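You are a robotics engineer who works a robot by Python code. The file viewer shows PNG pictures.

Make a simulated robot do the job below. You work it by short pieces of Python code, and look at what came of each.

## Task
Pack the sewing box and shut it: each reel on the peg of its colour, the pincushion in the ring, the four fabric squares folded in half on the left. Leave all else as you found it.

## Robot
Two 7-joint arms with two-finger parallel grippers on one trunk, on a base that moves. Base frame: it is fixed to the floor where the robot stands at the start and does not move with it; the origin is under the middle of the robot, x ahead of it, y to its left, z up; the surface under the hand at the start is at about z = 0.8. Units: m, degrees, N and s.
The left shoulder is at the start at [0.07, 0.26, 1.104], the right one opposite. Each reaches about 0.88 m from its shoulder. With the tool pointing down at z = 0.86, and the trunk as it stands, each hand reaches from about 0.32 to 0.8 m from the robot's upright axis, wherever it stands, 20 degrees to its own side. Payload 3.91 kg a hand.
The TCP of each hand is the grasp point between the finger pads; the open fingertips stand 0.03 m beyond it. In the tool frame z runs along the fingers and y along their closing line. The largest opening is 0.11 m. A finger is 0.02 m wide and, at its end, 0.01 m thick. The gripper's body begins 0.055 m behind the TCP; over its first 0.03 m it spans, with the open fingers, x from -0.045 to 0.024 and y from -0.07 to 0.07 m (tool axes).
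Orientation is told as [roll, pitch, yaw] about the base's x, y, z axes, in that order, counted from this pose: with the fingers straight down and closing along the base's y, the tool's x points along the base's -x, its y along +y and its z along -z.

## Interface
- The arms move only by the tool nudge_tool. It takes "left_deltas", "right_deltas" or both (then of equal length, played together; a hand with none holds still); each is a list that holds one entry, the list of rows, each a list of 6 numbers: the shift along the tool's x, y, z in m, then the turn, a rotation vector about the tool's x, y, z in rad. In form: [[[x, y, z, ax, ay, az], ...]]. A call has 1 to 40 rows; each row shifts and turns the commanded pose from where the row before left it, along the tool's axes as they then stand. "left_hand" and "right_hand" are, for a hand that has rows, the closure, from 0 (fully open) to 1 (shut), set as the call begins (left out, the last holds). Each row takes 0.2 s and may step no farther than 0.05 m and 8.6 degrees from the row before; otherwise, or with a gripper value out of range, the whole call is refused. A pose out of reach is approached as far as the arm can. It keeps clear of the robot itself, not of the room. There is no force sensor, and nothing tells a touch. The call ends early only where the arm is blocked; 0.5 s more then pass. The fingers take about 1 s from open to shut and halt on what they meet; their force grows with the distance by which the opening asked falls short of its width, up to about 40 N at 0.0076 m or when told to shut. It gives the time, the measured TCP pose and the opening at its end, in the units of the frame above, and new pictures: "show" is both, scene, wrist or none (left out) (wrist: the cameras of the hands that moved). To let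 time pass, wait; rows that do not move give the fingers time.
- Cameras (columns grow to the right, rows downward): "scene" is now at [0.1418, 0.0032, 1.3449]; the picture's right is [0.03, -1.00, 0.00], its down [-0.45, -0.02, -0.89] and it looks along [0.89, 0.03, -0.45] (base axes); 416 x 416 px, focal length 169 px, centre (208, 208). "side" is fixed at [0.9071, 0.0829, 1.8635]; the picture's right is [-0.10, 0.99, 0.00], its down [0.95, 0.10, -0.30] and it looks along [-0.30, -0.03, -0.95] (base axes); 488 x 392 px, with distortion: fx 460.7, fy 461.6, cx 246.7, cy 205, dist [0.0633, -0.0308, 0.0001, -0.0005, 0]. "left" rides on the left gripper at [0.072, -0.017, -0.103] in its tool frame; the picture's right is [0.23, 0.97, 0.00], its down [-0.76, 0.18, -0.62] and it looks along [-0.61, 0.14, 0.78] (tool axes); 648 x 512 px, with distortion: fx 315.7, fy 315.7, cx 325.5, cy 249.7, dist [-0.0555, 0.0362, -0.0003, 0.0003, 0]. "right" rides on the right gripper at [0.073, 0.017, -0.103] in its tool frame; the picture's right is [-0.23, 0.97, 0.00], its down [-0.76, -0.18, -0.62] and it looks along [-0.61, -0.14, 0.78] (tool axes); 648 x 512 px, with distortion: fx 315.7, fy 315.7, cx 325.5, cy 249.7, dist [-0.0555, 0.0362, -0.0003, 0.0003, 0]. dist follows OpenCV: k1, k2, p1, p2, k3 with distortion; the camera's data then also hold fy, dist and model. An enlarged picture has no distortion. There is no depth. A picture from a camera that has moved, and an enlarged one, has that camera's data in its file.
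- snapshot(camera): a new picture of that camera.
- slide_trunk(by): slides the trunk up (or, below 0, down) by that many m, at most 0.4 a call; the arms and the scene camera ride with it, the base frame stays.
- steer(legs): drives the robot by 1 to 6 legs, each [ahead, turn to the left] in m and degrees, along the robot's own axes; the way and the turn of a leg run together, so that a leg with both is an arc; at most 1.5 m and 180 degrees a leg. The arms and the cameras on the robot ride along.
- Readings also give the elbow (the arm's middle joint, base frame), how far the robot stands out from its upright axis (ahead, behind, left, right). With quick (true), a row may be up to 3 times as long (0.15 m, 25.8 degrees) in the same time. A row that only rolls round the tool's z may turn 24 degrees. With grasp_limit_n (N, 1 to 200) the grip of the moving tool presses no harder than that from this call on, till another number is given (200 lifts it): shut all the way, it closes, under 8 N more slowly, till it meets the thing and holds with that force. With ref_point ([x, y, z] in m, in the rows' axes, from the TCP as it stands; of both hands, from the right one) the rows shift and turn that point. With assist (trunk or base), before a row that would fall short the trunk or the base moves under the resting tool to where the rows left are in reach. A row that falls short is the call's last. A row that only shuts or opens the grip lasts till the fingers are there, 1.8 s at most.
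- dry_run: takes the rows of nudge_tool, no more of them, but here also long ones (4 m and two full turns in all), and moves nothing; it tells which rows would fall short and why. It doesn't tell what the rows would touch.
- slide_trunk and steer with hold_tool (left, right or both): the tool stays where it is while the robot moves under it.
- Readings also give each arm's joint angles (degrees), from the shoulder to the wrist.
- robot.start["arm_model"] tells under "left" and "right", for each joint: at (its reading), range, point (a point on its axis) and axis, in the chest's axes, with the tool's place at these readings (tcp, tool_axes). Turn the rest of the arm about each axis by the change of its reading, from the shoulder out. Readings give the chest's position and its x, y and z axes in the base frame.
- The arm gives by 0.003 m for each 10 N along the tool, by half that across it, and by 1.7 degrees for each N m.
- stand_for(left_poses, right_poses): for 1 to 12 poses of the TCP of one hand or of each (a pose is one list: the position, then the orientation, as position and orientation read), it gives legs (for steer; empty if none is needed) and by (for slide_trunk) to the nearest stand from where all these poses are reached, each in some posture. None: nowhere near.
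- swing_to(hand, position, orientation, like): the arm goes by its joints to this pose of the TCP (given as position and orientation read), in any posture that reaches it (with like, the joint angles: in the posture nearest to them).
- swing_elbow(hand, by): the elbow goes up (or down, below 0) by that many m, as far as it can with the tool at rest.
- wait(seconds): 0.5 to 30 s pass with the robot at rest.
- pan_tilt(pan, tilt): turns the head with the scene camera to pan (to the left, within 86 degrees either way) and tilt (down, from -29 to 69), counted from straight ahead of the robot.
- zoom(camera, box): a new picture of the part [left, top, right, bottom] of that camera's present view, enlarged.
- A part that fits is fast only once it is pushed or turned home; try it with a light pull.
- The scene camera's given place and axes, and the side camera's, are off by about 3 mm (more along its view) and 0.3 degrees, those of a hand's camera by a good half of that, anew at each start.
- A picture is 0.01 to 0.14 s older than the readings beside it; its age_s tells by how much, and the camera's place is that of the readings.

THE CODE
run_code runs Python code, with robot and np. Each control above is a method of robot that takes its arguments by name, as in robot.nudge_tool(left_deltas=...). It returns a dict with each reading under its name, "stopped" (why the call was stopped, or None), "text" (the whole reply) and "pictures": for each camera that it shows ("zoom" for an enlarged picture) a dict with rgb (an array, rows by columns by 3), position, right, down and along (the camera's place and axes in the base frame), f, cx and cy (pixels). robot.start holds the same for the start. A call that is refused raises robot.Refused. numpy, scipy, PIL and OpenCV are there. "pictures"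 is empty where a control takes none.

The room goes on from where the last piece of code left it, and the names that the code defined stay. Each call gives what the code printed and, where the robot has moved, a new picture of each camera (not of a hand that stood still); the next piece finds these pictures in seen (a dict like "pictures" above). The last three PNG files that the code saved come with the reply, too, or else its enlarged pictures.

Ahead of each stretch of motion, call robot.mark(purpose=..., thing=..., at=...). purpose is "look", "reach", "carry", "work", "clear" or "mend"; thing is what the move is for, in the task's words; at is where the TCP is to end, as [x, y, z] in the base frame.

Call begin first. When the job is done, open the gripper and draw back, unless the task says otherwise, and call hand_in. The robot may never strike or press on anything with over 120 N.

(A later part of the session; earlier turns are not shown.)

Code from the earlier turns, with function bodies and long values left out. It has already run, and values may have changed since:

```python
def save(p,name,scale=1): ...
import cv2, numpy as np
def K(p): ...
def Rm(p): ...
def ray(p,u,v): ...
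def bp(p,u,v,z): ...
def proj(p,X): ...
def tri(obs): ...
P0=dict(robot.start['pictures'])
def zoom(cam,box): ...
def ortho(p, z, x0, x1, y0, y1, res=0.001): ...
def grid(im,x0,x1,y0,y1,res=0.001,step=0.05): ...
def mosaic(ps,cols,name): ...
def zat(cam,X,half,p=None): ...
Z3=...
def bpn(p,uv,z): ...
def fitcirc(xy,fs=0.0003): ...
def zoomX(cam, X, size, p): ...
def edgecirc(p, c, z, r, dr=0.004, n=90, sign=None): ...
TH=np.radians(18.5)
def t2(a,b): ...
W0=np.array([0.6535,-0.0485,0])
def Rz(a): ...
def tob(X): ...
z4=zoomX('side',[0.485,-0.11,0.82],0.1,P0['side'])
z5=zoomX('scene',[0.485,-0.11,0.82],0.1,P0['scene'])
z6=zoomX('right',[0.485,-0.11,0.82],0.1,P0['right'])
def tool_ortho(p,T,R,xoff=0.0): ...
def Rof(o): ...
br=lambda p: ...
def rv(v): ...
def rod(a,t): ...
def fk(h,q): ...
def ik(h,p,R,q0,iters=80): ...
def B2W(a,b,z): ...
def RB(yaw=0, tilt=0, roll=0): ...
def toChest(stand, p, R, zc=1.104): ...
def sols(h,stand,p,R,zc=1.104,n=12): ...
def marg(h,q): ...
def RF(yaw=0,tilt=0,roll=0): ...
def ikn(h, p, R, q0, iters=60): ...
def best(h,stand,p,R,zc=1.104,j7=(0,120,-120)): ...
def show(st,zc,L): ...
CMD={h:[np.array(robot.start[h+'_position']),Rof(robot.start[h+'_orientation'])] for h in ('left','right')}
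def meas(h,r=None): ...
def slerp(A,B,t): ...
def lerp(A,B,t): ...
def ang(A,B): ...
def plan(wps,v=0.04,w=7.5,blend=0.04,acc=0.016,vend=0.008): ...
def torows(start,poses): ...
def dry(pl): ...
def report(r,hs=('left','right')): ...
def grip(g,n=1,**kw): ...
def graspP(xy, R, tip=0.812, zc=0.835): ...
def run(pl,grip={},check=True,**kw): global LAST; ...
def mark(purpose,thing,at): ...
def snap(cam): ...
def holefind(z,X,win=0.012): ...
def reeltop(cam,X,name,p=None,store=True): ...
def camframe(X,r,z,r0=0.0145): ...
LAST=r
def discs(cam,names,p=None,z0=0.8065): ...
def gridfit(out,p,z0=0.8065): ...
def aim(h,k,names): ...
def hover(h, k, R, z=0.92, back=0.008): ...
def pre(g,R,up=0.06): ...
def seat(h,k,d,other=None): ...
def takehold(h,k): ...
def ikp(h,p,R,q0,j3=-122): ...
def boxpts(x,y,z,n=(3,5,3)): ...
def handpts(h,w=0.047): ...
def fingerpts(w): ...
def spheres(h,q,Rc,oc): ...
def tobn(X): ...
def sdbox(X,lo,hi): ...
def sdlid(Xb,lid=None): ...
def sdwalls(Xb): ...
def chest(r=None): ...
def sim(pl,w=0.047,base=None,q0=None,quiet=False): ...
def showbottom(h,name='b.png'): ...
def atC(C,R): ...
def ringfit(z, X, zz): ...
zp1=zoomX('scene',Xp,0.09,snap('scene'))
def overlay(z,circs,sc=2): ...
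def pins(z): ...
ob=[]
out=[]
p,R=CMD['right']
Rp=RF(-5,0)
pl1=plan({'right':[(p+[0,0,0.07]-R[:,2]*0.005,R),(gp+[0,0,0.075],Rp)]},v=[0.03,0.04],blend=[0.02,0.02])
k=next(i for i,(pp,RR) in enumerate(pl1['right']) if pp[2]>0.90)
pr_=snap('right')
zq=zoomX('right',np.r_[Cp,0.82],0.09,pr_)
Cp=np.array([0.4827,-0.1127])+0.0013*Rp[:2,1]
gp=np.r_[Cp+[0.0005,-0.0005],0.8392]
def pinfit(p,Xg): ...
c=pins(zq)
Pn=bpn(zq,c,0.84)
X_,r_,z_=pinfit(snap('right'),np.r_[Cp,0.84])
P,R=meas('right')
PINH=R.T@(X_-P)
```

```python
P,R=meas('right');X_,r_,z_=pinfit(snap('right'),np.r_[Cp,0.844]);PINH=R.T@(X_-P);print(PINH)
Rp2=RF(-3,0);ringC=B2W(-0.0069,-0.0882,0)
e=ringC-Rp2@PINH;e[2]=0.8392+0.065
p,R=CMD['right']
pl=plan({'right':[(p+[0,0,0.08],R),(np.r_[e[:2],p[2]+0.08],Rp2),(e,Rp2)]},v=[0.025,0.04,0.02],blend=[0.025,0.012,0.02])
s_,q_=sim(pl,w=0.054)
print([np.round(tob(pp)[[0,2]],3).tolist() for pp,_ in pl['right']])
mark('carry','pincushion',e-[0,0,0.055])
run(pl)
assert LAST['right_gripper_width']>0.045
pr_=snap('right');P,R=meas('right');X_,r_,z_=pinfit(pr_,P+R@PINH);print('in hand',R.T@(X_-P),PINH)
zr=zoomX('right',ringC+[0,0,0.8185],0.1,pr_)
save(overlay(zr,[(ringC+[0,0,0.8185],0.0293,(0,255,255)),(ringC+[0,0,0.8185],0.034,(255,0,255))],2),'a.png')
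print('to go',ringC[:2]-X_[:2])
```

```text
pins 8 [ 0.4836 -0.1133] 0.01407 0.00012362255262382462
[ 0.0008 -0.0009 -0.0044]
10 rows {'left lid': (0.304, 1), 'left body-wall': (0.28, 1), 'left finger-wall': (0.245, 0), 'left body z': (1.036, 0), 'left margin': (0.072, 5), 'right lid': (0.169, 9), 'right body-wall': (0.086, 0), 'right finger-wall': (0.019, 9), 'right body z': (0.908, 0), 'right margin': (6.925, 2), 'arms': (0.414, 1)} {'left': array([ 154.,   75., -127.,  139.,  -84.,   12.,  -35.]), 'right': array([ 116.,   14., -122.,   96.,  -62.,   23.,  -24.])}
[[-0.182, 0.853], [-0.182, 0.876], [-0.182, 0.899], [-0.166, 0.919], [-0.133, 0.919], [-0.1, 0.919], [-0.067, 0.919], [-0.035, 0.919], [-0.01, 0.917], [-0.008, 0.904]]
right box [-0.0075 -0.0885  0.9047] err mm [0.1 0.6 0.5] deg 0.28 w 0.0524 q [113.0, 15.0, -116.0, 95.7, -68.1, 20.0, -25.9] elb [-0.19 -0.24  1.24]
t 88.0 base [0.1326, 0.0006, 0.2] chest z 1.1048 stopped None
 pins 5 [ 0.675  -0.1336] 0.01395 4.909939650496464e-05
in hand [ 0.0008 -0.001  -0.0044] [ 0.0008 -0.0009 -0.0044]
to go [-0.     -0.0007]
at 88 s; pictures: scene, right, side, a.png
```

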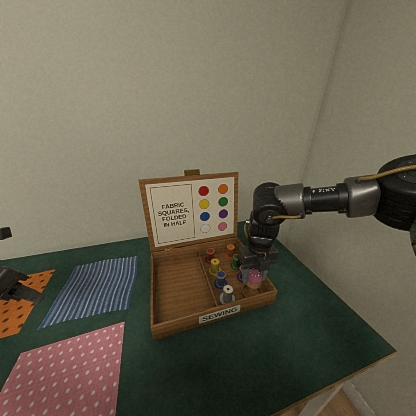

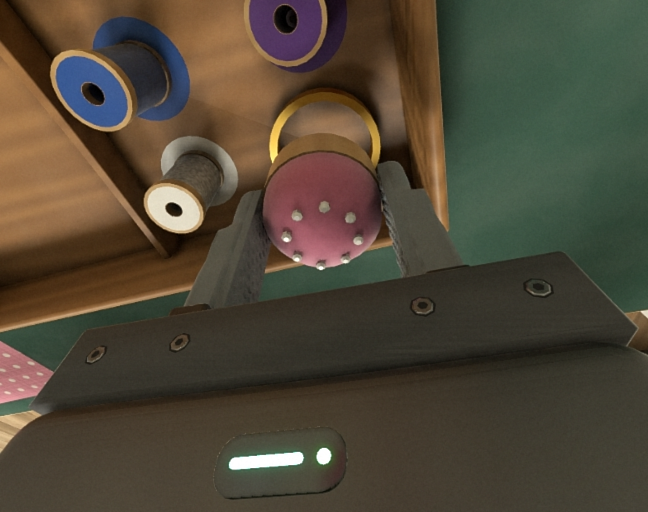

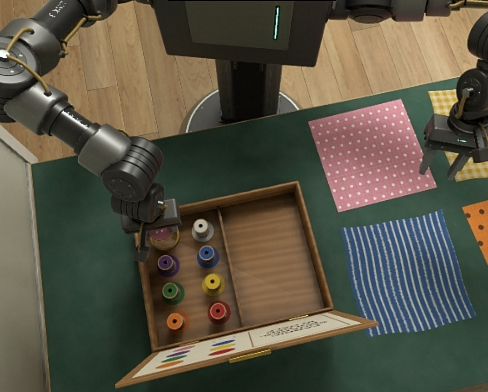

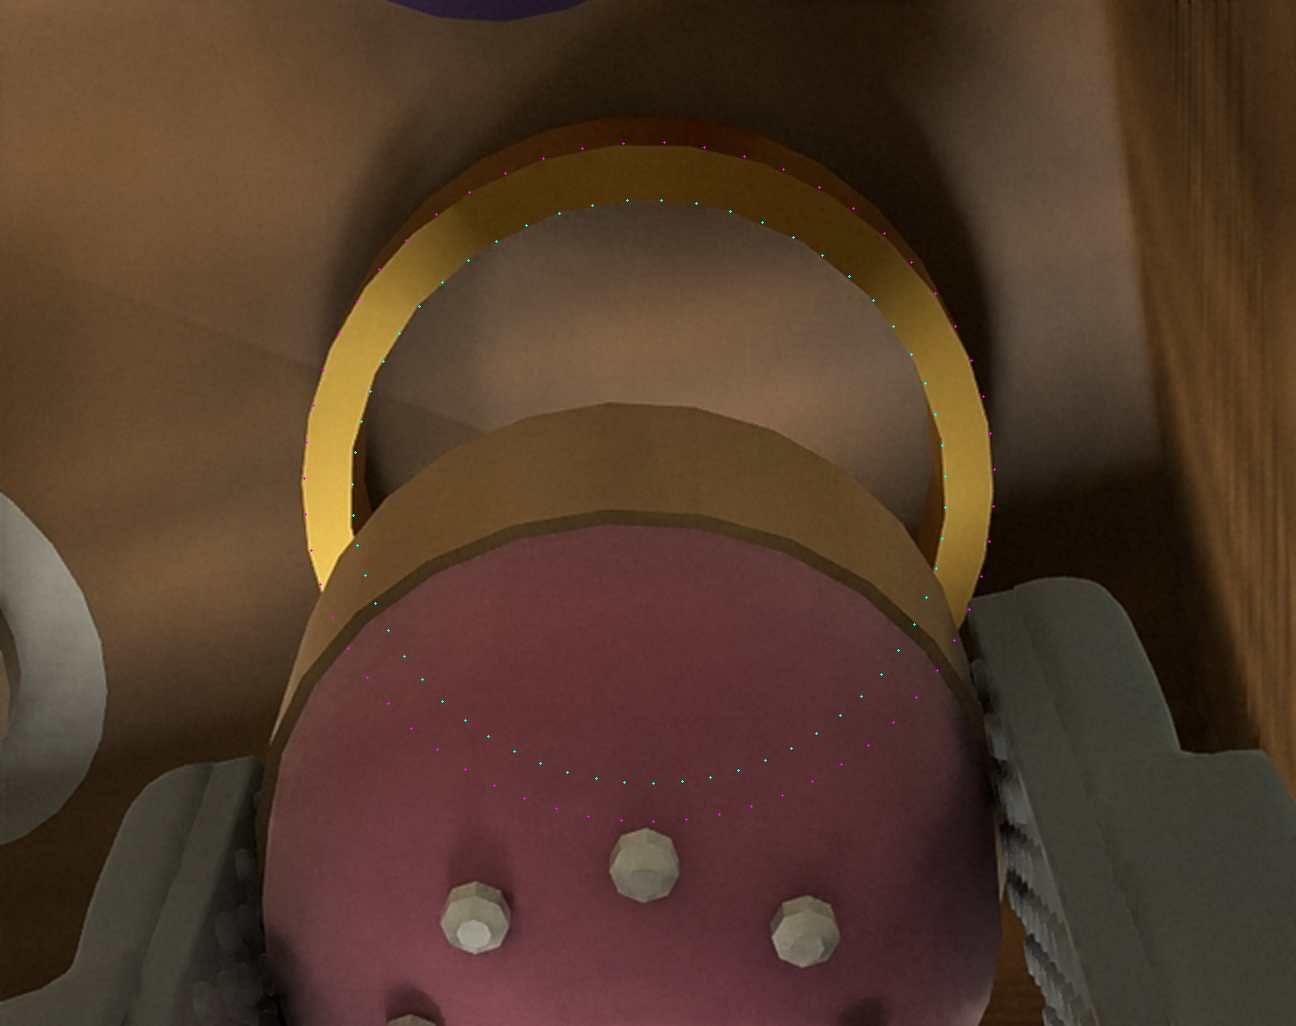

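```python
p,R=CMD['right'];e=p+[0,-0.0005,0];e[2]=0.8495
run(plan({'right':[(np.r_[e[:2],0.866],R),(e,R)]},v=[0.02,0.007],blend=0.002,vend=0.004))
pr_=snap('right');P,R=meas('right');X_,r_,z_=pinfit(pr_,P+R@PINH);t=R.T@(X_-P);print('in hand',t,PINH,tob(X_))
zr=zoomX('right',ringC+[0,0,0.8185],0.1,pr_)
assert np.linalg.norm(t-PINH)<0.0015
mark('clear','pincushion',P+[0,0,0.07])
grip({'right':0.062})
zr2=zoomX('right',ringC+[0,0,0.8185],0.1,snap('right'))
mosaic([zr,zr2],2,'a.png')
X_,r_,z_=pinfit(snap('right'),np.r_[ringC[:2],0.851]);print(tob(X_))
```

```text
right box [-0.0079 -0.089   0.8504] err mm [-0.2  0.5  0.9] deg 0.28 w 0.0524 q [108.0, 14.5, -118.9, 95.3, -64.2, 14.9, -25.4] elb [-0.18 -0.24  1.2 ]
t 89.4 base [0.1327, 0.0006, 0.2] chest z 1.1034 stopped None
 pins 5 [ 0.6746 -0.1342] 0.01394 4.190054896506534e-05
in hand [ 0.0007 -0.0011 -0.0044] [ 0.0008 -0.0009 -0.0044] [-0.0072 -0.0879  0.8548]
right box [-0.0079 -0.0888  0.8502] err mm [-0.2  0.7  0.7] deg 0.28 w 0.0623 q [107.9, 14.4, -118.9, 95.3, -64.2, 14.9, -25.4] elb [-0.18 -0.24  1.2 ]
t 89.9 base [0.1327, 0.0006, 0.2] chest z 1.1034 stopped None
 pins 5 [ 0.674  -0.1338] 0.01406 3.801750001909167e-05
[-0.0076 -0.0874  0.851 ]
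at 90 s; pictures: scene, right, side, a.png
```

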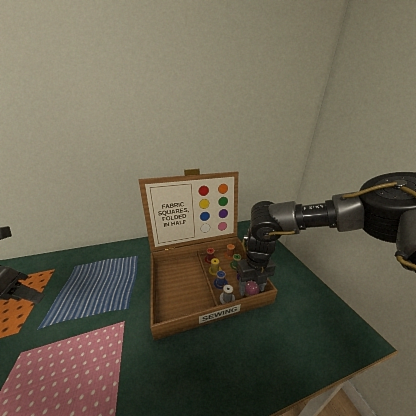

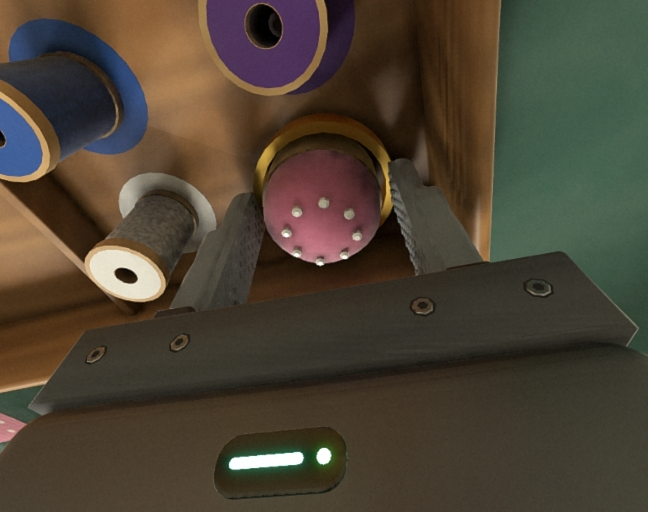

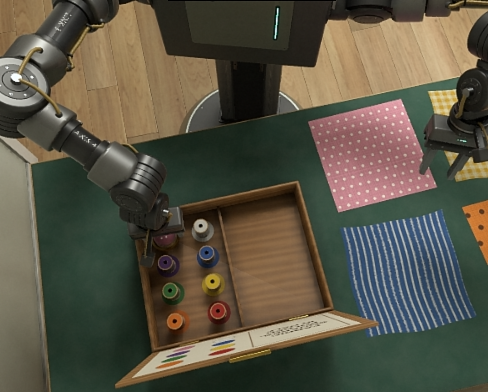

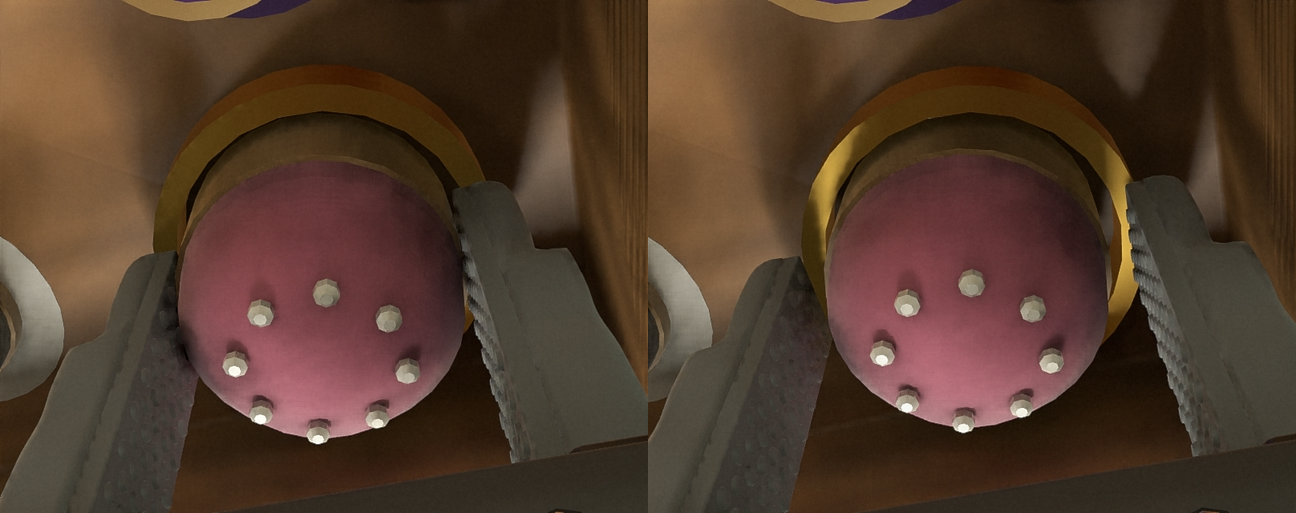

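```python
def orthoB(p,z,a0,a1,b0,b1,res=0.001,step=0.05,lines=True):
    A,Bb=np.meshgrid(np.arange(a1,a0,-res),np.arange(b1,b0,-res),indexing='ij')
    Pt=np.stack([A,Bb,np.full_like(A,z)],-1).reshape(-1,3)@Rz(TH).T+W0
    c=(Pt-np.array(p['position']))@Rm(p).T
    x=c[:,0]/c[:,2];y=c[:,1]/c[:,2];d=np.array(p.get('dist',np.zeros(5)),float)
    r2=x*x+y*y;k=1+d[0]*r2+d[1]*r2**2+d[4]*r2**3
    xd=x*k+2*d[2]*x*y+d[3]*(r2+2*x*x);yd=y*k+d[2]*(r2+2*y*y)+2*d[3]*x*y
    u=p['f']*xd+p['cx'];v=p.get('fy',p['f'])*yd+p['cy'];bad=(c[:,2]<0.01)|(r2>3.5);u[bad]=-10;v[bad]=-10
    im=cv2.remap(p['rgb'],u.reshape(A.shape).astype(np.float32),v.reshape(A.shape).astype(np.float32),cv2.INTER_CUBIC)
    return grid(im,a0,a1,b0,b1,res,step) if lines else im
BB=(-0.3,0.4,0.2,0.95)
zs1=zoom('side',[288,70,488,231]);zs2=zoom('side',[300,195,488,346]);pl_=snap('left')
mosaic([orthoB(snap('side'),0.801,*BB),orthoB(P0['left'],0.801,*BB),orthoB(pl_,0.801,*BB),orthoB(snap('scene'),0.801,*BB)],2,'a.png')
zb1=zoom('left',[180,0,500,253]);zb2=zoom('scene',[30,235,150,355]);zb3=zoom('left',[0,140,240,330])
mosaic([zb1,zb3,zs2,zb2],2,'b.png')
```

```text
at 90 s; pictures: a.png, b.png
```

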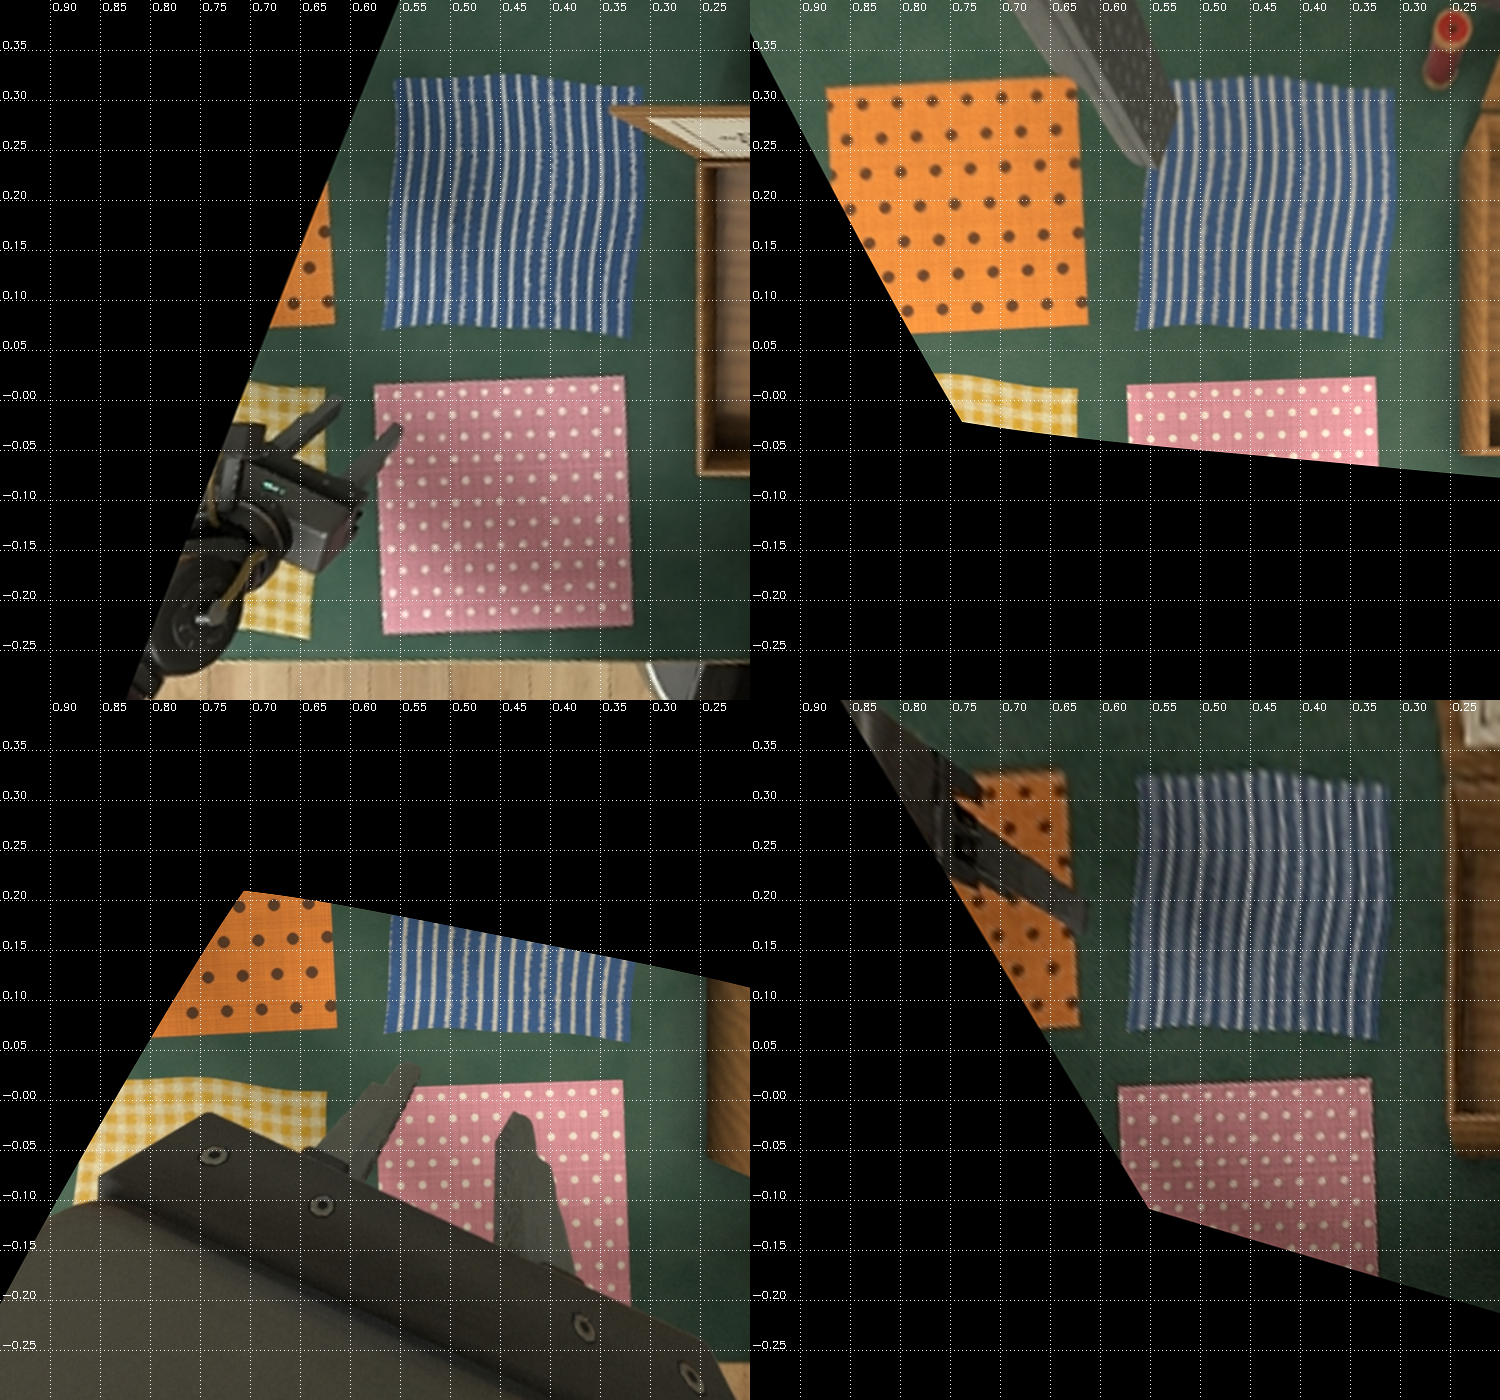

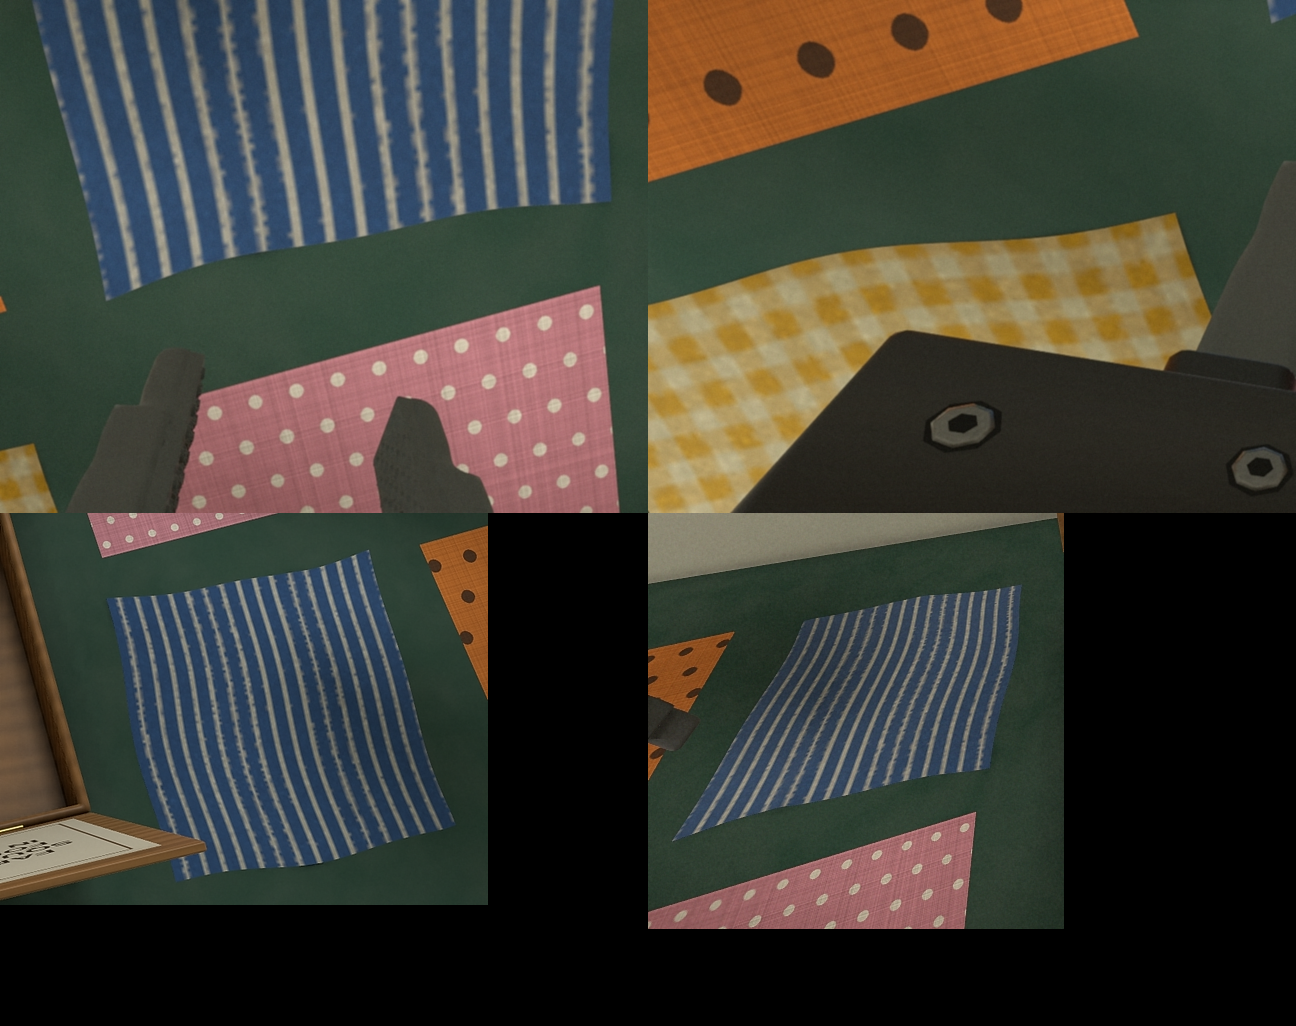

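```python
def Rhand(uang,cam,tau,roll=0):
    # uang: box-frame direction right hand -> left hand; cam=+1: camera on the +u side; tau>0: wrist leans to +u; roll about u
    R=RF(uang,-tau) if cam>0 else RF(uang+180,tau)
    u=Rz(TH+np.radians(uang))[:,0]
    return rv(u*np.radians(roll))@R
def tipTCP(X,R):
    # TCP that puts the lowest edge of the fingertips at height X[2], with the tips' middle above X
    dz=0.01*abs(R[2,0]);return np.array(X)+[0,0,dz]-0.03*R[:,2]
def pair(C,uang,cfg,z,s=0.19,roll=0):
    u=np.array([np.cos(np.radians(uang)),np.sin(np.radians(uang))]);out={}
    for h,sg,cam,tau in (('left',1,cfg[0],cfg[1]),('right',-1,cfg[2],cfg[3])):
        R=Rhand(uang,cam,tau,roll);ab=np.array(C)+sg*u*s/2;out[h]=(tipTCP(B2W(*ab,z),R),R)
    return out
def baseof(st,zc): return Rz(TH+np.radians(st[2])),B2W(st[0],st[1],zc)
def solve(h,p,R,Rc,oc):
    pc,Rq=Rc.T@(p-oc),Rc.T@R
    q0=np.array([108,15,-122,95,-58,10,0.]);R_=fk(h,q0)[1]
    a=np.degrees(np.arctan2(Rq[:,0]@R_[:,1],Rq[:,0]@R_[:,0]));sg=np.sign(fk(h,q0)[3][6]@R_[:,2])
    q0[6]=np.clip(a*sg,-165,165)
    q,e=ikp(h,pc,Rq,q0)
    if e<1e-3: q,e=ikp(h,pc,Rq,q)
    return q,e
def evalpair(st,zc,PP):
    Rc,oc=baseof(st,zc);S={};o={}
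    for h in PP:
        q,e=solve(h,*PP[h],Rc,oc)
        if e>1e-3: return None
        o['q'+h[0]]=np.round(q);o['m'+h[0]]=round(marg(h,q));S[h]=spheres(h,q,Rc,oc)
    A,Bq=S['left'],S['right'];o['arms']=round((np.linalg.norm(A[:,None,:3]-Bq[None,:,:3],axis=2)-A[:,None,3]-Bq[None,:,3]).min(),3)
    Al=np.vstack([A,Bq]);Xb=tobn(Al[:,:3]);o['lid']=round((sdlid(Xb)-Al[:,3]).min(),3);o['wall']=round((sdwalls(Xb)-Al[:,3]).min(),3)
    o['score']=round(min(o['ml']/400,o['mr']/400,o['arms'],o['lid'],o['wall']+0.01),3)
    return o
import itertools,time
t0=time.time();res=[]
for cl,cr in itertools.product((1,-1),(1,-1)):
    for tl,tr in ([(-25,-30),(-30,-35)] if cl>0 else [(0,-10),(0,-20),(0,-30),(-10,-25)]):
        for st in [(-0.47,0.45,-45),(-0.47,0.45,-35),(-0.47,0.38,-30),(-0.478,0.211,-10)]:
            o=evalpair(st,1.104,pair((0.094,0.085),0,(cl,tl,cr,tr),0.815))
            if o: res.append((o['score'],(cl,tl,cr,tr),st,o))
res.sort(key=lambda x:-x[0]);print(time.time()-t0,len(res))
for x in res[:25]: print(x[1],x[2],{k:(v.tolist() if hasattr(v,'tolist') else v) for k,v in x[3].items()})
```

```text
1.5571413040161133 15
(1, -25, -1, -30) (-0.47, 0.38, -30) {'ql': [98.0, -11.0, -122.0, 44.0, -70.0, 4.0, -2.0], 'ml': 12, 'qr': [108.0, 9.0, -122.0, 110.0, -46.0, -20.0, 157.0], 'mr': 15, 'arms': 0.029, 'lid': 0.029, 'wall': 0.024, 'score': 0.029}
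(1, -25, -1, -30) (-0.47, 0.45, -45) {'ql': [99.0, 2.0, -122.0, 51.0, -73.0, 2.0, 5.0], 'ml': 11, 'qr': [106.0, -1.0, -122.0, 91.0, -37.0, -7.0, 138.0], 'mr': 22, 'arms': 0.044, 'lid': 0.029, 'wall': 0.024, 'score': 0.028}
(1, -30, -1, -35) (-0.47, 0.45, -45) {'ql': [99.0, 2.0, -122.0, 54.0, -73.0, -4.0, 9.0], 'ml': 11, 'qr': [105.0, 2.0, -122.0, 95.0, -34.0, -14.0, 137.0], 'mr': 25, 'arms': 0.045, 'lid': 0.043, 'wall': 0.023, 'score': 0.028}
(1, -30, -1, -35) (-0.47, 0.38, -30) {'ql': [98.0, -11.0, -122.0, 50.0, -70.0, -2.0, 3.0], 'ml': 12, 'qr': [107.0, 10.0, -122.0, 114.0, -44.0, -28.0, 157.0], 'mr': 15, 'arms': 0.026, 'lid': 0.043, 'wall': 0.023, 'score': 0.026}
(1, -25, 1, -30) (-0.47, 0.45, -45) {'ql': [99.0, 2.0, -122.0, 51.0, -73.0, 2.0, 5.0], 'ml': 11, 'qr': [106.0, -1.0, -122.0, 91.0, -37.0, -7.0, -42.0], 'mr': 22, 'arms': 0.017, 'lid': 0.029, 'wall': 0.024, 'score': 0.017}
(1, -25, 1, -30) (-0.478, 0.211, -10) {'ql': [102.0, -12.0, -122.0, 60.0, -63.0, 2.0, -4.0], 'ml': 11, 'qr': [112.0, -1.0, -122.0, 123.0, -62.0, -26.0, 20.0], 'mr': 21, 'arms': 0.017, 'lid': 0.029, 'wall': 0.024, 'score': 0.017}
(1, -25, 1, -30) (-0.47, 0.38, -30) {'ql': [98.0, -11.0, -122.0, 44.0, -70.0, 4.0, -2.0], 'ml': 12, 'qr': [108.0, 9.0, -122.0, 110.0, -46.0, -20.0, -23.0], 'mr': 25, 'arms': 0.014, 'lid': 0.029, 'wall': 0.024, 'score': 0.014}
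(1, -30, 1, -35) (-0.478, 0.211, -10) {'ql': [102.0, -12.0, -122.0, 65.0, -63.0, -5.0, -0.0], 'ml': 11, 'qr': [110.0, -3.0, -122.0, 125.0, -67.0, -33.0, 26.0], 'mr': 17, 'arms': 0.012, 'lid': 0.043, 'wall': 0.022, 'score': 0.012}
(1, -30, 1, -35) (-0.47, 0.45, -45) {'ql': [99.0, 2.0, -122.0, 54.0, -73.0, -4.0, 9.0], 'ml': 11, 'qr': [105.0, 2.0, -122.0, 95.0, -34.0, -14.0, -43.0], 'mr': 25, 'arms': 0.011, 'lid': 0.043, 'wall': 0.022, 'score': 0.011}
(1, -30, 1, -35) (-0.47, 0.38, -30) {'ql': [98.0, -11.0, -122.0, 50.0, -70.0, -2.0, 3.0], 'ml': 12, 'qr': [107.0, 10.0, -122.0, 114.0, -44.0, -28.0, -23.0], 'mr': 25, 'arms': 0.008, 'lid': 0.043, 'wall': 0.022, 'score': 0.008}
(1, -30, -1, -35) (-0.47, 0.45, -35) {'ql': [92.0, -22.0, -137.0, 20.0, -68.0, 16.0, -5.0], 'ml': 1, 'qr': [105.0, 14.0, -122.0, 106.0, -38.0, -21.0, 142.0], 'mr': 25, 'arms': 0.023, 'lid': 0.043, 'wall': 0.023, 'score': 0.003}
(-1, -10, 1, -25) (-0.47, 0.45, -45) {'ql': [102.0, -2.0, -145.0, 42.0, -56.0, 37.0, -172.0], 'ml': 0, 'qr': [107.0, -3.0, -122.0, 87.0, -41.0, -0.0, -42.0], 'mr': 20, 'arms': 0.023, 'lid': 0.018, 'wall': 0.027, 'score': 0.0}
(-1, -10, 1, -25) (-0.478, 0.211, -10) {'ql': [94.0, -23.0, -124.0, 20.0, -74.0, 26.0, 148.0], 'ml': 0, 'qr': [113.0, 1.0, -122.0, 120.0, -58.0, -19.0, 15.0], 'mr': 24, 'arms': 0.0, 'lid': 0.018, 'wall': 0.027, 'score': 0.0}
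(-1, -10, -1, -25) (-0.47, 0.45, -45) {'ql': [102.0, -2.0, -145.0, 42.0, -56.0, 37.0, -172.0], 'ml': 0, 'qr': [107.0, -3.0, -122.0, 87.0, -41.0, -0.0, 138.0], 'mr': 20, 'arms': 0.051, 'lid': 0.018, 'wall': 0.027, 'score': 0.0}
(1, -30, 1, -35) (-0.47, 0.45, -35) {'ql': [92.0, -22.0, -137.0, 20.0, -68.0, 16.0, -5.0], 'ml': 1, 'qr': [105.0, 14.0, -122.0, 106.0, -38.0, -21.0, -38.0], 'mr': 25, 'arms': -0.016, 'lid': 0.043, 'wall': 0.022, 'score': -0.016}
at 90 s; pictures: none, as the robot has not moved
```

```python
zt=zoom('side',[150,0,340,152]);save(np.clip(zt['rgb']*1.8,0,255).astype(np.uint8),'a.png',2)
save(np.clip(Z3[0]['rgb']*1.8,0,255).astype(np.uint8),'b.png',2)
```

```text
at 90 s; pictures: a.png, b.png
```

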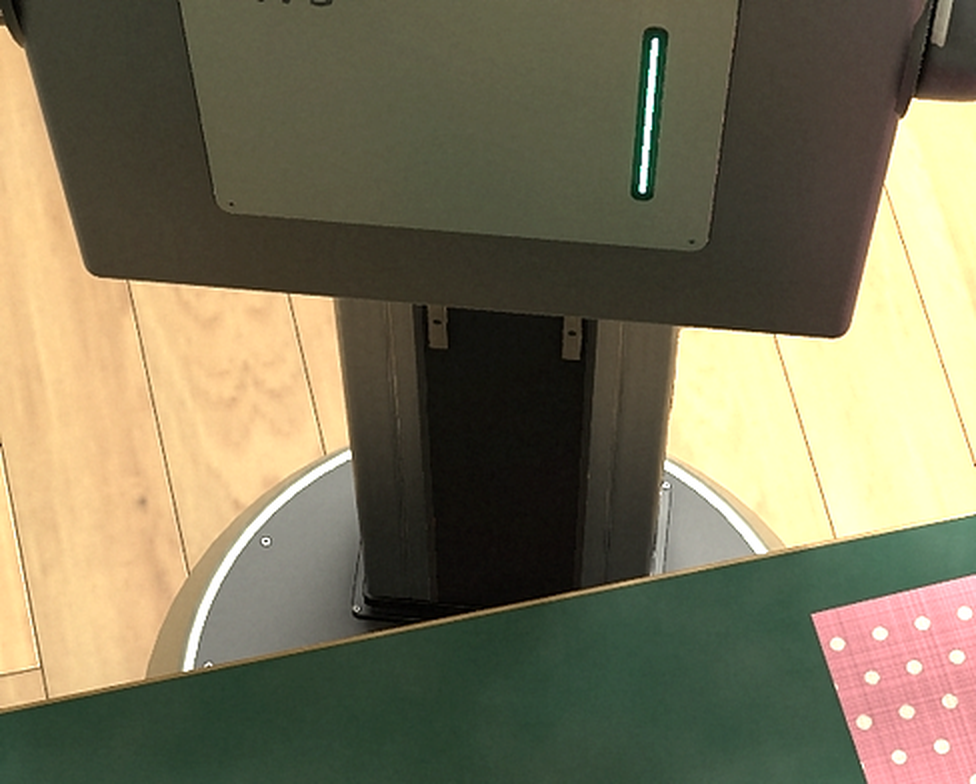

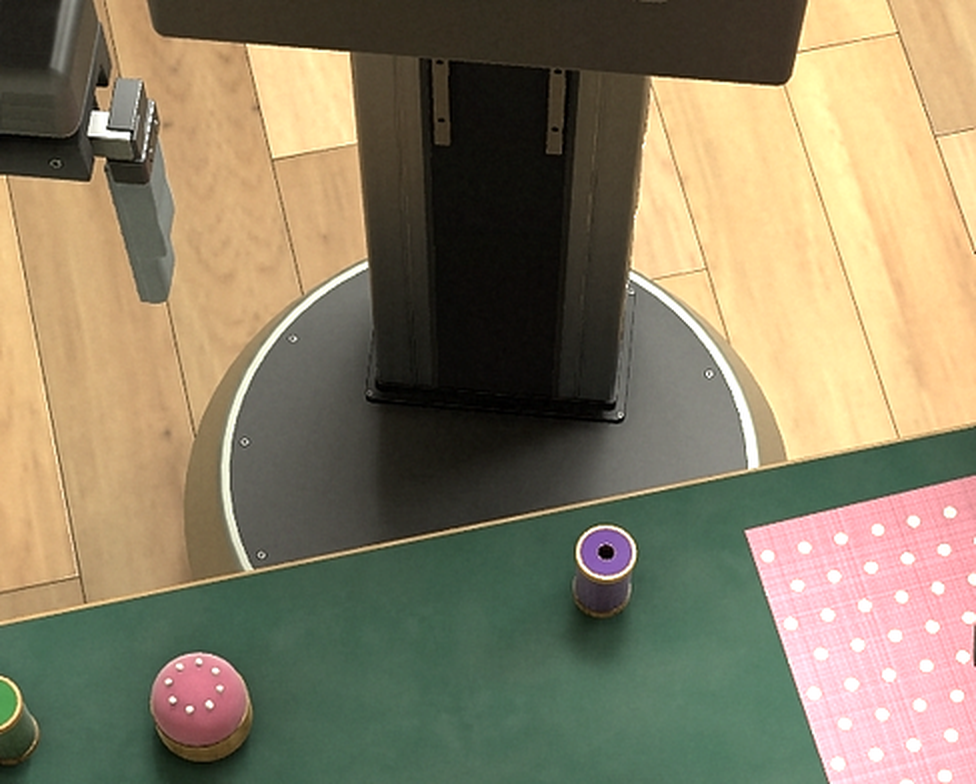

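```python
zt2=dict(zt);zt2['position']=zt['position']-np.array([0.1335,0,0])
for n,a,b in [('chest R',(160,32),(92,273)),('chest L',(789,80),(845,333)),('rail',(441,145),(437,348)),('foot',(370,394),(357,608)),('screw',(293,338),(266,541))]:
    print(n,tri([(Z3[0],a[0]/2,a[1]/2),(zt2,b[0]/2,b[1]/2)]))
CL={'pink':((-0.107,0.447),2),'blue':((0.192,0.435),0),'orange':((0.192,0.745),3),'yellow':((-0.107,0.755),0)}
def scan(C,uang,cfg,z,stands,zc=1.104,s=0.2,top=4,free=False):
    PP=pair(C,uang,cfg,z,s);res=[]
    for st in stands:
        o=evalpair(st,zc,PP)
        if o: res.append((min(o['ml']/400,o['mr']/400,o['arms']) if free else o['score'],st,o))
    res.sort(key=lambda x:-x[0]);return res[:top]
def pr(res):
    for x in res: print('   ',x[1],{k:(v.astype(int).tolist() if hasattr(v,'shape') and v.shape else float(v)) for k,v in x[2].items()})
stands=[(a,b,h) for a in(-0.47,-0.42) for b in (0.25,0.35,0.45,0.55) for h in range(-70,11,10)]
for cfg in [(1,-25,1,-35),(1,-20,1,-35),(1,-25,-1,-30),(-1,-5,1,-25),(-1,-10,1,-25),(-1,-15,1,-25),(-1,-5,-1,-20)]:
    print(cfg);pr(scan((0.094,0.085),0,cfg,0.815,stands,top=3))
```

```text
chest R (array([ 0.1242, -0.1723,  0.9121]), [8.976201663588994e-05, 8.976201663595955e-05])
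chest L (array([0.1219, 0.1791, 0.9133]), [0.0002881584502920134, 0.00028815845029204345])
rail (array([-0.0716, -0.0399,  0.5781]), [5.559132705101652e-05, 5.559132705097039e-05])
foot (array([-0.0745, -0.1108,  0.2151]), [6.598310948528127e-05, 6.598310948528654e-05])
screw (array([-0.1211, -0.1869,  0.2221]), [8.936175062060745e-05, 8.936175062064747e-05])
(1, -25, 1, -35)
    (-0.47, 0.25, -30) {'ql': [105, 11, -122, 84, -68, -7, 12], 'ml': 16.0, 'qr': [112, -12, -122, 112, -49, -28, 1], 'mr': 11.0, 'arms': 0.045, 'lid': 0.024, 'wall': 0.026, 'score': 0.024}
    (-0.47, 0.25, -20) {'ql': [103, -4, -122, 69, -65, -1, 4], 'ml': 19.0, 'qr': [111, -4, -122, 121, -58, -33, 12], 'mr': 19.0, 'arms': 0.037, 'lid': 0.024, 'wall': 0.026, 'score': 0.024}
    (-0.47, 0.35, -40) {'ql': [103, 11, -122, 75, -71, -4, 14], 'ml': 13.0, 'qr': [108, -5, -122, 105, -40, -23, -23], 'mr': 18.0, 'arms': 0.042, 'lid': 0.024, 'wall': 0.026, 'score': 0.024}
(1, -20, 1, -35)
    (-0.47, 0.25, -30) {'ql': [105, 12, -122, 80, -67, -1, 9], 'ml': 17.0, 'qr': [112, -12, -122, 112, -49, -28, 1], 'mr': 11.0, 'arms': 0.061, 'lid': 0.011, 'wall': 0.026, 'score': 0.011}
    (-0.47, 0.25, -20) {'ql': [103, -4, -122, 64, -65, 5, 0], 'ml': 19.0, 'qr': [111, -4, -122, 121, -58, -33, 12], 'mr': 19.0, 'arms': 0.052, 'lid': 0.011, 'wall': 0.026, 'score': 0.011}
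    (-0.47, 0.35, -50) {'ql': [106, 28, -122, 86, -72, -4, 17], 'ml': 12.0, 'qr': [109, -16, -122, 96, -35, -16, -29], 'mr': 7.0, 'arms': 0.065, 'lid': 0.011, 'wall': 0.026, 'score': 0.011}
(1, -25, -1, -30)
    (-0.47, 0.35, -40) {'ql': [103, 11, -122, 75, -71, -4, 14], 'ml': 13.0, 'qr': [110, -7, -122, 102, -41, -15, 157], 'mr': 15.0, 'arms': 0.055, 'lid': 0.024, 'wall': 0.026, 'score': 0.024}
    (-0.47, 0.45, -50) {'ql': [100, 11, -122, 61, -73, -1, 10], 'ml': 11.0, 'qr': [106, -6, -122, 87, -36, -4, 137], 'mr': 17.0, 'arms': 0.056, 'lid': 0.024, 'wall': 0.026, 'score': 0.024}
    (-0.47, 0.45, -40) {'ql': [95, -9, -122, 31, -73, 5, -7], 'ml': 11.0, 'qr': [107, 6, -122, 98, -39, -11, 141], 'mr': 25.0, 'arms': 0.05, 'lid': 0.024, 'wall': 0.027, 'score': 0.024}
(-1, -5, 1, -25)
    (-0.42, 0.25, -40) {'ql': [108, 28, -122, 93, -67, 9, -166], 'ml': 6.0, 'qr': [119, -21, -122, 108, -41, -12, -2], 'mr': 2.0, 'arms': 0.045, 'lid': 0.003, 'wall': 0.028, 'score': 0.003}
    (-0.42, 0.35, -50) {'ql': [107, 29, -122, 86, -69, 11, -164], 'ml': 8.0, 'qr': [113, -15, -122, 100, -38, -7, -24], 'mr': 8.0, 'arms': 0.045, 'lid': 0.003, 'wall': 0.028, 'score': 0.003}
    (-0.42, 0.35, -40) {'ql': [104, 12, -122, 71, -68, 17, -171], 'ml': 1.0, 'qr': [112, -5, -122, 110, -43, -13, -18], 'mr': 18.0, 'arms': 0.045, 'lid': 0.003, 'wall': 0.028, 'score': 0.003}
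(-1, -10, 1, -25)
    (-0.42, 0.35, -50) {'ql': [107, 28, -122, 90, -70, 6, -160], 'ml': 12.0, 'qr': [113, -15, -122, 100, -38, -7, -24], 'mr': 8.0, 'arms': 0.033, 'lid': 0.013, 'wall': 0.028, 'score': 0.013}
    (-0.42, 0.35, -40) {'ql': [105, 12, -122, 75, -68, 11, -167], 'ml': 5.0, 'qr': [112, -5, -122, 110, -43, -13, -18], 'mr': 18.0, 'arms': 0.033, 'lid': 0.013, 'wall': 0.028, 'score': 0.013}
    (-0.42, 0.45, -60) {'ql': [105, 29, -122, 78, -72, 8, -162], 'ml': 10.0, 'qr': [108, -15, -122, 84, -36, 4, -45], 'mr': 8.0, 'arms': 0.033, 'lid': 0.013, 'wall': 0.028, 'score': 0.013}
(-1, -15, 1, -25)
    (-0.42, 0.35, -40) {'ql': [105, 11, -122, 79, -69, 6, -163], 'ml': 9.0, 'qr': [112, -5, -122, 110, -43, -13, -18], 'mr': 18.0, 'arms': 0.026, 'lid': 0.023, 'wall': 0.028, 'score': 0.022}
    (-0.42, 0.25, -30) {'ql': [107, 11, -122, 88, -66, 3, -164], 'ml': 8.0, 'qr': [117, -13, -122, 117, -48, -17, 5], 'mr': 10.0, 'arms': 0.026, 'lid': 0.023, 'wall': 0.028, 'score': 0.02}
    (-0.42, 0.35, -50) {'ql': [107, 27, -122, 93, -71, 0, -156], 'ml': 13.0, 'qr': [113, -15, -122, 100, -38, -7, -24], 'mr': 8.0, 'arms': 0.026, 'lid': 0.023, 'wall': 0.028, 'score': 0.02}
(-1, -5, -1, -20)
    (-0.42, 0.35, -50) {'ql': [107, 29, -122, 86, -69, 11, -164], 'ml': 8.0, 'qr': [114, -17, -122, 96, -40, 1, 155], 'mr': 6.0, 'arms': 0.063, 'lid': 0.003, 'wall': 0.03, 'score': 0.003}
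    (-0.42, 0.35, -40) {'ql': [104, 12, -122, 71, -68, 17, -171], 'ml': 1.0, 'qr': [113, -6, -122, 106, -44, -6, 161], 'mr': 11.0, 'arms': 0.063, 'lid': 0.003, 'wall': 0.03, 'score': 0.003}
    (-0.42, 0.45, -60) {'ql': [105, 30, -122, 75, -71, 14, -166], 'ml': 6.0, 'qr': [108, -18, -122, 79, -40, 11, 134], 'mr': 5.0, 'arms': 0.063, 'lid': 0.003, 'wall': 0.03, 'score': 0.003}
at 90 s; pictures: none, as the robot has not moved
```

```python
cfg=(1,-25,1,-32)
t0=time.time();tab=[]
for zc in (1.104,1.17):
  for a in (-0.52,-0.48,-0.44):
    for b in (0.3,0.38,0.46,0.54):
        row={}
        r_=scan((0.094,0.085),0,cfg,0.815,[(a,b,h) for h in range(-70,11,10)],zc,top=1,free=True)
        row['box']=(r_[0][0],0,r_[0][1][2]) if r_ else None
        if not r_: continue
        for k,(C,rot) in CL.items():
            c=[]
            for u in (0,90):
                r_=scan(C,u+rot,cfg,0.8,[(a,b,h) for h in range(-50,71,10)],zc,top=1,free=True)
                if r_: c.append((round(r_[0][0],3),u,r_[0][1][2]))
            row[k]=c
        print(zc,a,b,{k:str(v).replace('np.float64','') for k,v in row.items()})
print(time.time()-t0)
```

```text
1.104 -0.52 0.3 {'box': '((0.029), 0, -30)', 'pink': '[(0.015, 90, 20)]', 'blue': '[((-0.077), 0, 0)]', 'orange': '[]', 'yellow': '[(0.02, 90, 40)]'}
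1.104 -0.52 0.38 {'box': '((0.027), 0, -40)', 'pink': '[(0.02, 90, 10)]', 'blue': '[((-0.002), 0, -10)]', 'orange': '[]', 'yellow': '[(0.018, 90, 40)]'}
1.104 -0.52 0.46 {'box': '((0.025), 0, -50)', 'pink': '[(0.025, 90, -10)]', 'blue': '[(0.0, 0, -20)]', 'orange': '[]', 'yellow': '[((-0.02), 0, 50), (0.015, 90, 40)]'}
1.104 -0.52 0.54 {'box': '(0.0025, 0, -60)', 'pink': '[(0.03, 90, -20)]', 'blue': '[(0.0, 0, -30)]', 'orange': '[]', 'yellow': '[(0.015, 90, 30)]'}
1.104 -0.48 0.3 {'box': '((0.032), 0, -30)', 'pink': '[(0.015, 90, 10)]', 'blue': '[((-0.012), 0, 0), (0.0, 90, -10)]', 'orange': '[]', 'yellow': '[(0.025, 90, 50)]'}
1.104 -0.48 0.38 {'box': '((0.03), 0, -40)', 'pink': '[(0.028, 90, 0)]', 'blue': '[(0.0, 0, -10), (0.0, 90, -10)]', 'orange': '[]', 'yellow': '[((-0.051), 0, 60), (0.02, 90, 50)]'}
1.104 -0.48 0.46 {'box': '(0.0275, 0, -50)', 'pink': '[((0.031), 90, -10)]', 'blue': '[((0.015), 0, -10)]', 'orange': '[]', 'yellow': '[(0.013, 90, 30)]'}
1.104 -0.48 0.54 {'box': '(0.0225, 0, -60)', 'pink': '[((0.033), 90, -20)]', 'blue': '[(0.025, 0, -20)]', 'orange': '[((-0.095), 0, 10), (0.0, 90, 0)]', 'yellow': '[(0.013, 90, 20)]'}
1.104 -0.44 0.3 {'box': '((0.035), 0, -30)', 'pink': '[(0.013, 90, 10)]', 'blue': '[(0.0, 0, 0), (0.0, 90, -10)]', 'orange': '[]', 'yellow': '[(0.028, 90, 50)]'}
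1.104 -0.44 0.38 {'box': '(0.03, 0, -40)', 'pink': '[(0.015, 90, 0)]', 'blue': '[(0.015, 0, 0), (0.0, 90, -20)]', 'orange': '[(0.0, 90, 10)]', 'yellow': '[(0.018, 90, 40)]'}
1.104 -0.44 0.46 {'box': '(0.025, 0, -50)', 'pink': '[(0.028, 90, -10)]', 'blue': '[(0.02, 0, -10), (0.0, 90, -20)]', 'orange': '[((-0.098), 0, 20), (0.0, 90, 0)]', 'yellow': '[(0.01, 90, 30)]'}
1.104 -0.44 0.54 {'box': '(0.02, 0, -60)', 'pink': '[(0.035, 90, -20)]', 'blue': '[(0.028, 0, -20), (0.0, 90, -20)]', 'orange': '[((-0.015), 0, 10), (0.0, 90, 0)]', 'yellow': '[(0.01, 90, 20)]'}
1.17 -0.52 0.3 {'box': '((0.035), 0, -30)', 'pink': '[(0.007, 90, 20)]', 'blue': '[]', 'orange': '[]', 'yellow': '[(0.028, 90, 40)]'}
1.17 -0.52 0.38 {'box': '((0.032), 0, -40)', 'pink': '[(0.007, 90, 0)]', 'blue': '[((-0.006), 0, -10)]', 'orange': '[]', 'yellow': '[(0.02, 90, 40)]'}
1.17 -0.52 0.46 {'box': '((0.028), 0, -50)', 'pink': '[(0.013, 90, -20)]', 'blue': '[(0.0, 0, -20)]', 'orange': '[]', 'yellow': '[((-0.032), 0, 50), (0.015, 90, 40)]'}
1.17 -0.48 0.3 {'box': '((0.039), 0, -30)', 'pink': '[(0.007, 90, 20)]', 'blue': '[((-0.014), 0, 0)]', 'orange': '[]', 'yellow': '[(0.03, 90, 50)]'}
1.17 -0.48 0.38 {'box': '((0.037), 0, -40)', 'pink': '[(0.013, 90, 10)]', 'blue': '[(0.0, 0, -10), (0.0, 90, -10)]', 'orange': '[]', 'yellow': '[((-0.055), 0, 60), (0.02, 90, 40)]'}
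1.17 -0.48 0.46 {'box': '((0.033), 0, -50)', 'pink': '[(0.018, 90, -20)]', 'blue': '[((0.008), 0, -10)]', 'orange': '[]', 'yellow': '[(0.015, 90, 40)]'}
1.17 -0.48 0.54 {'box': '(0.02, 0, -60)', 'pink': '[(0.025, 90, -30)]', 'blue': '[(0.028, 0, -20)]', 'orange': '[(0.0, 90, 0)]', 'yellow': '[(0.01, 90, 30)]'}
1.17 -0.44 0.3 {'box': '((0.037), 0, -30)', 'pink': '[(0.007, 90, 20)]', 'blue': '[(0.0, 0, 0), (0.0, 90, -10)]', 'orange': '[]', 'yellow': '[(0.033, 90, 50)]'}
1.17 -0.44 0.38 {'box': '(0.0375, 0, -40)', 'pink': '[(0.013, 90, 0)]', 'blue': '[((0.012), 0, 0), (0.0, 90, -10)]', 'orange': '[(0.0, 90, 10)]', 'yellow': '[(0.022, 90, 50)]'}
1.17 -0.44 0.46 {'box': '(0.035, 0, -50)', 'pink': '[(0.022, 90, -20)]', 'blue': '[(0.022, 0, -10), (0.0, 90, -20)]', 'orange': '[(0.01, 90, 10)]', 'yellow': '[(0.013, 90, 40)]'}
1.17 -0.44 0.54 {'box': '((0.032), 0, -60)', 'pink': '[(0.033, 90, -30)]', 'blue': '[(0.028, 0, -20), (0.0, 90, -20)]', 'orange': '[(0.0, 0, 0), (0.003, 90, 0)]', 'yellow': '[(0.007, 90, 30)]'}
64.31414079666138
at 90 s; pictures: none, as the robot has not moved
```

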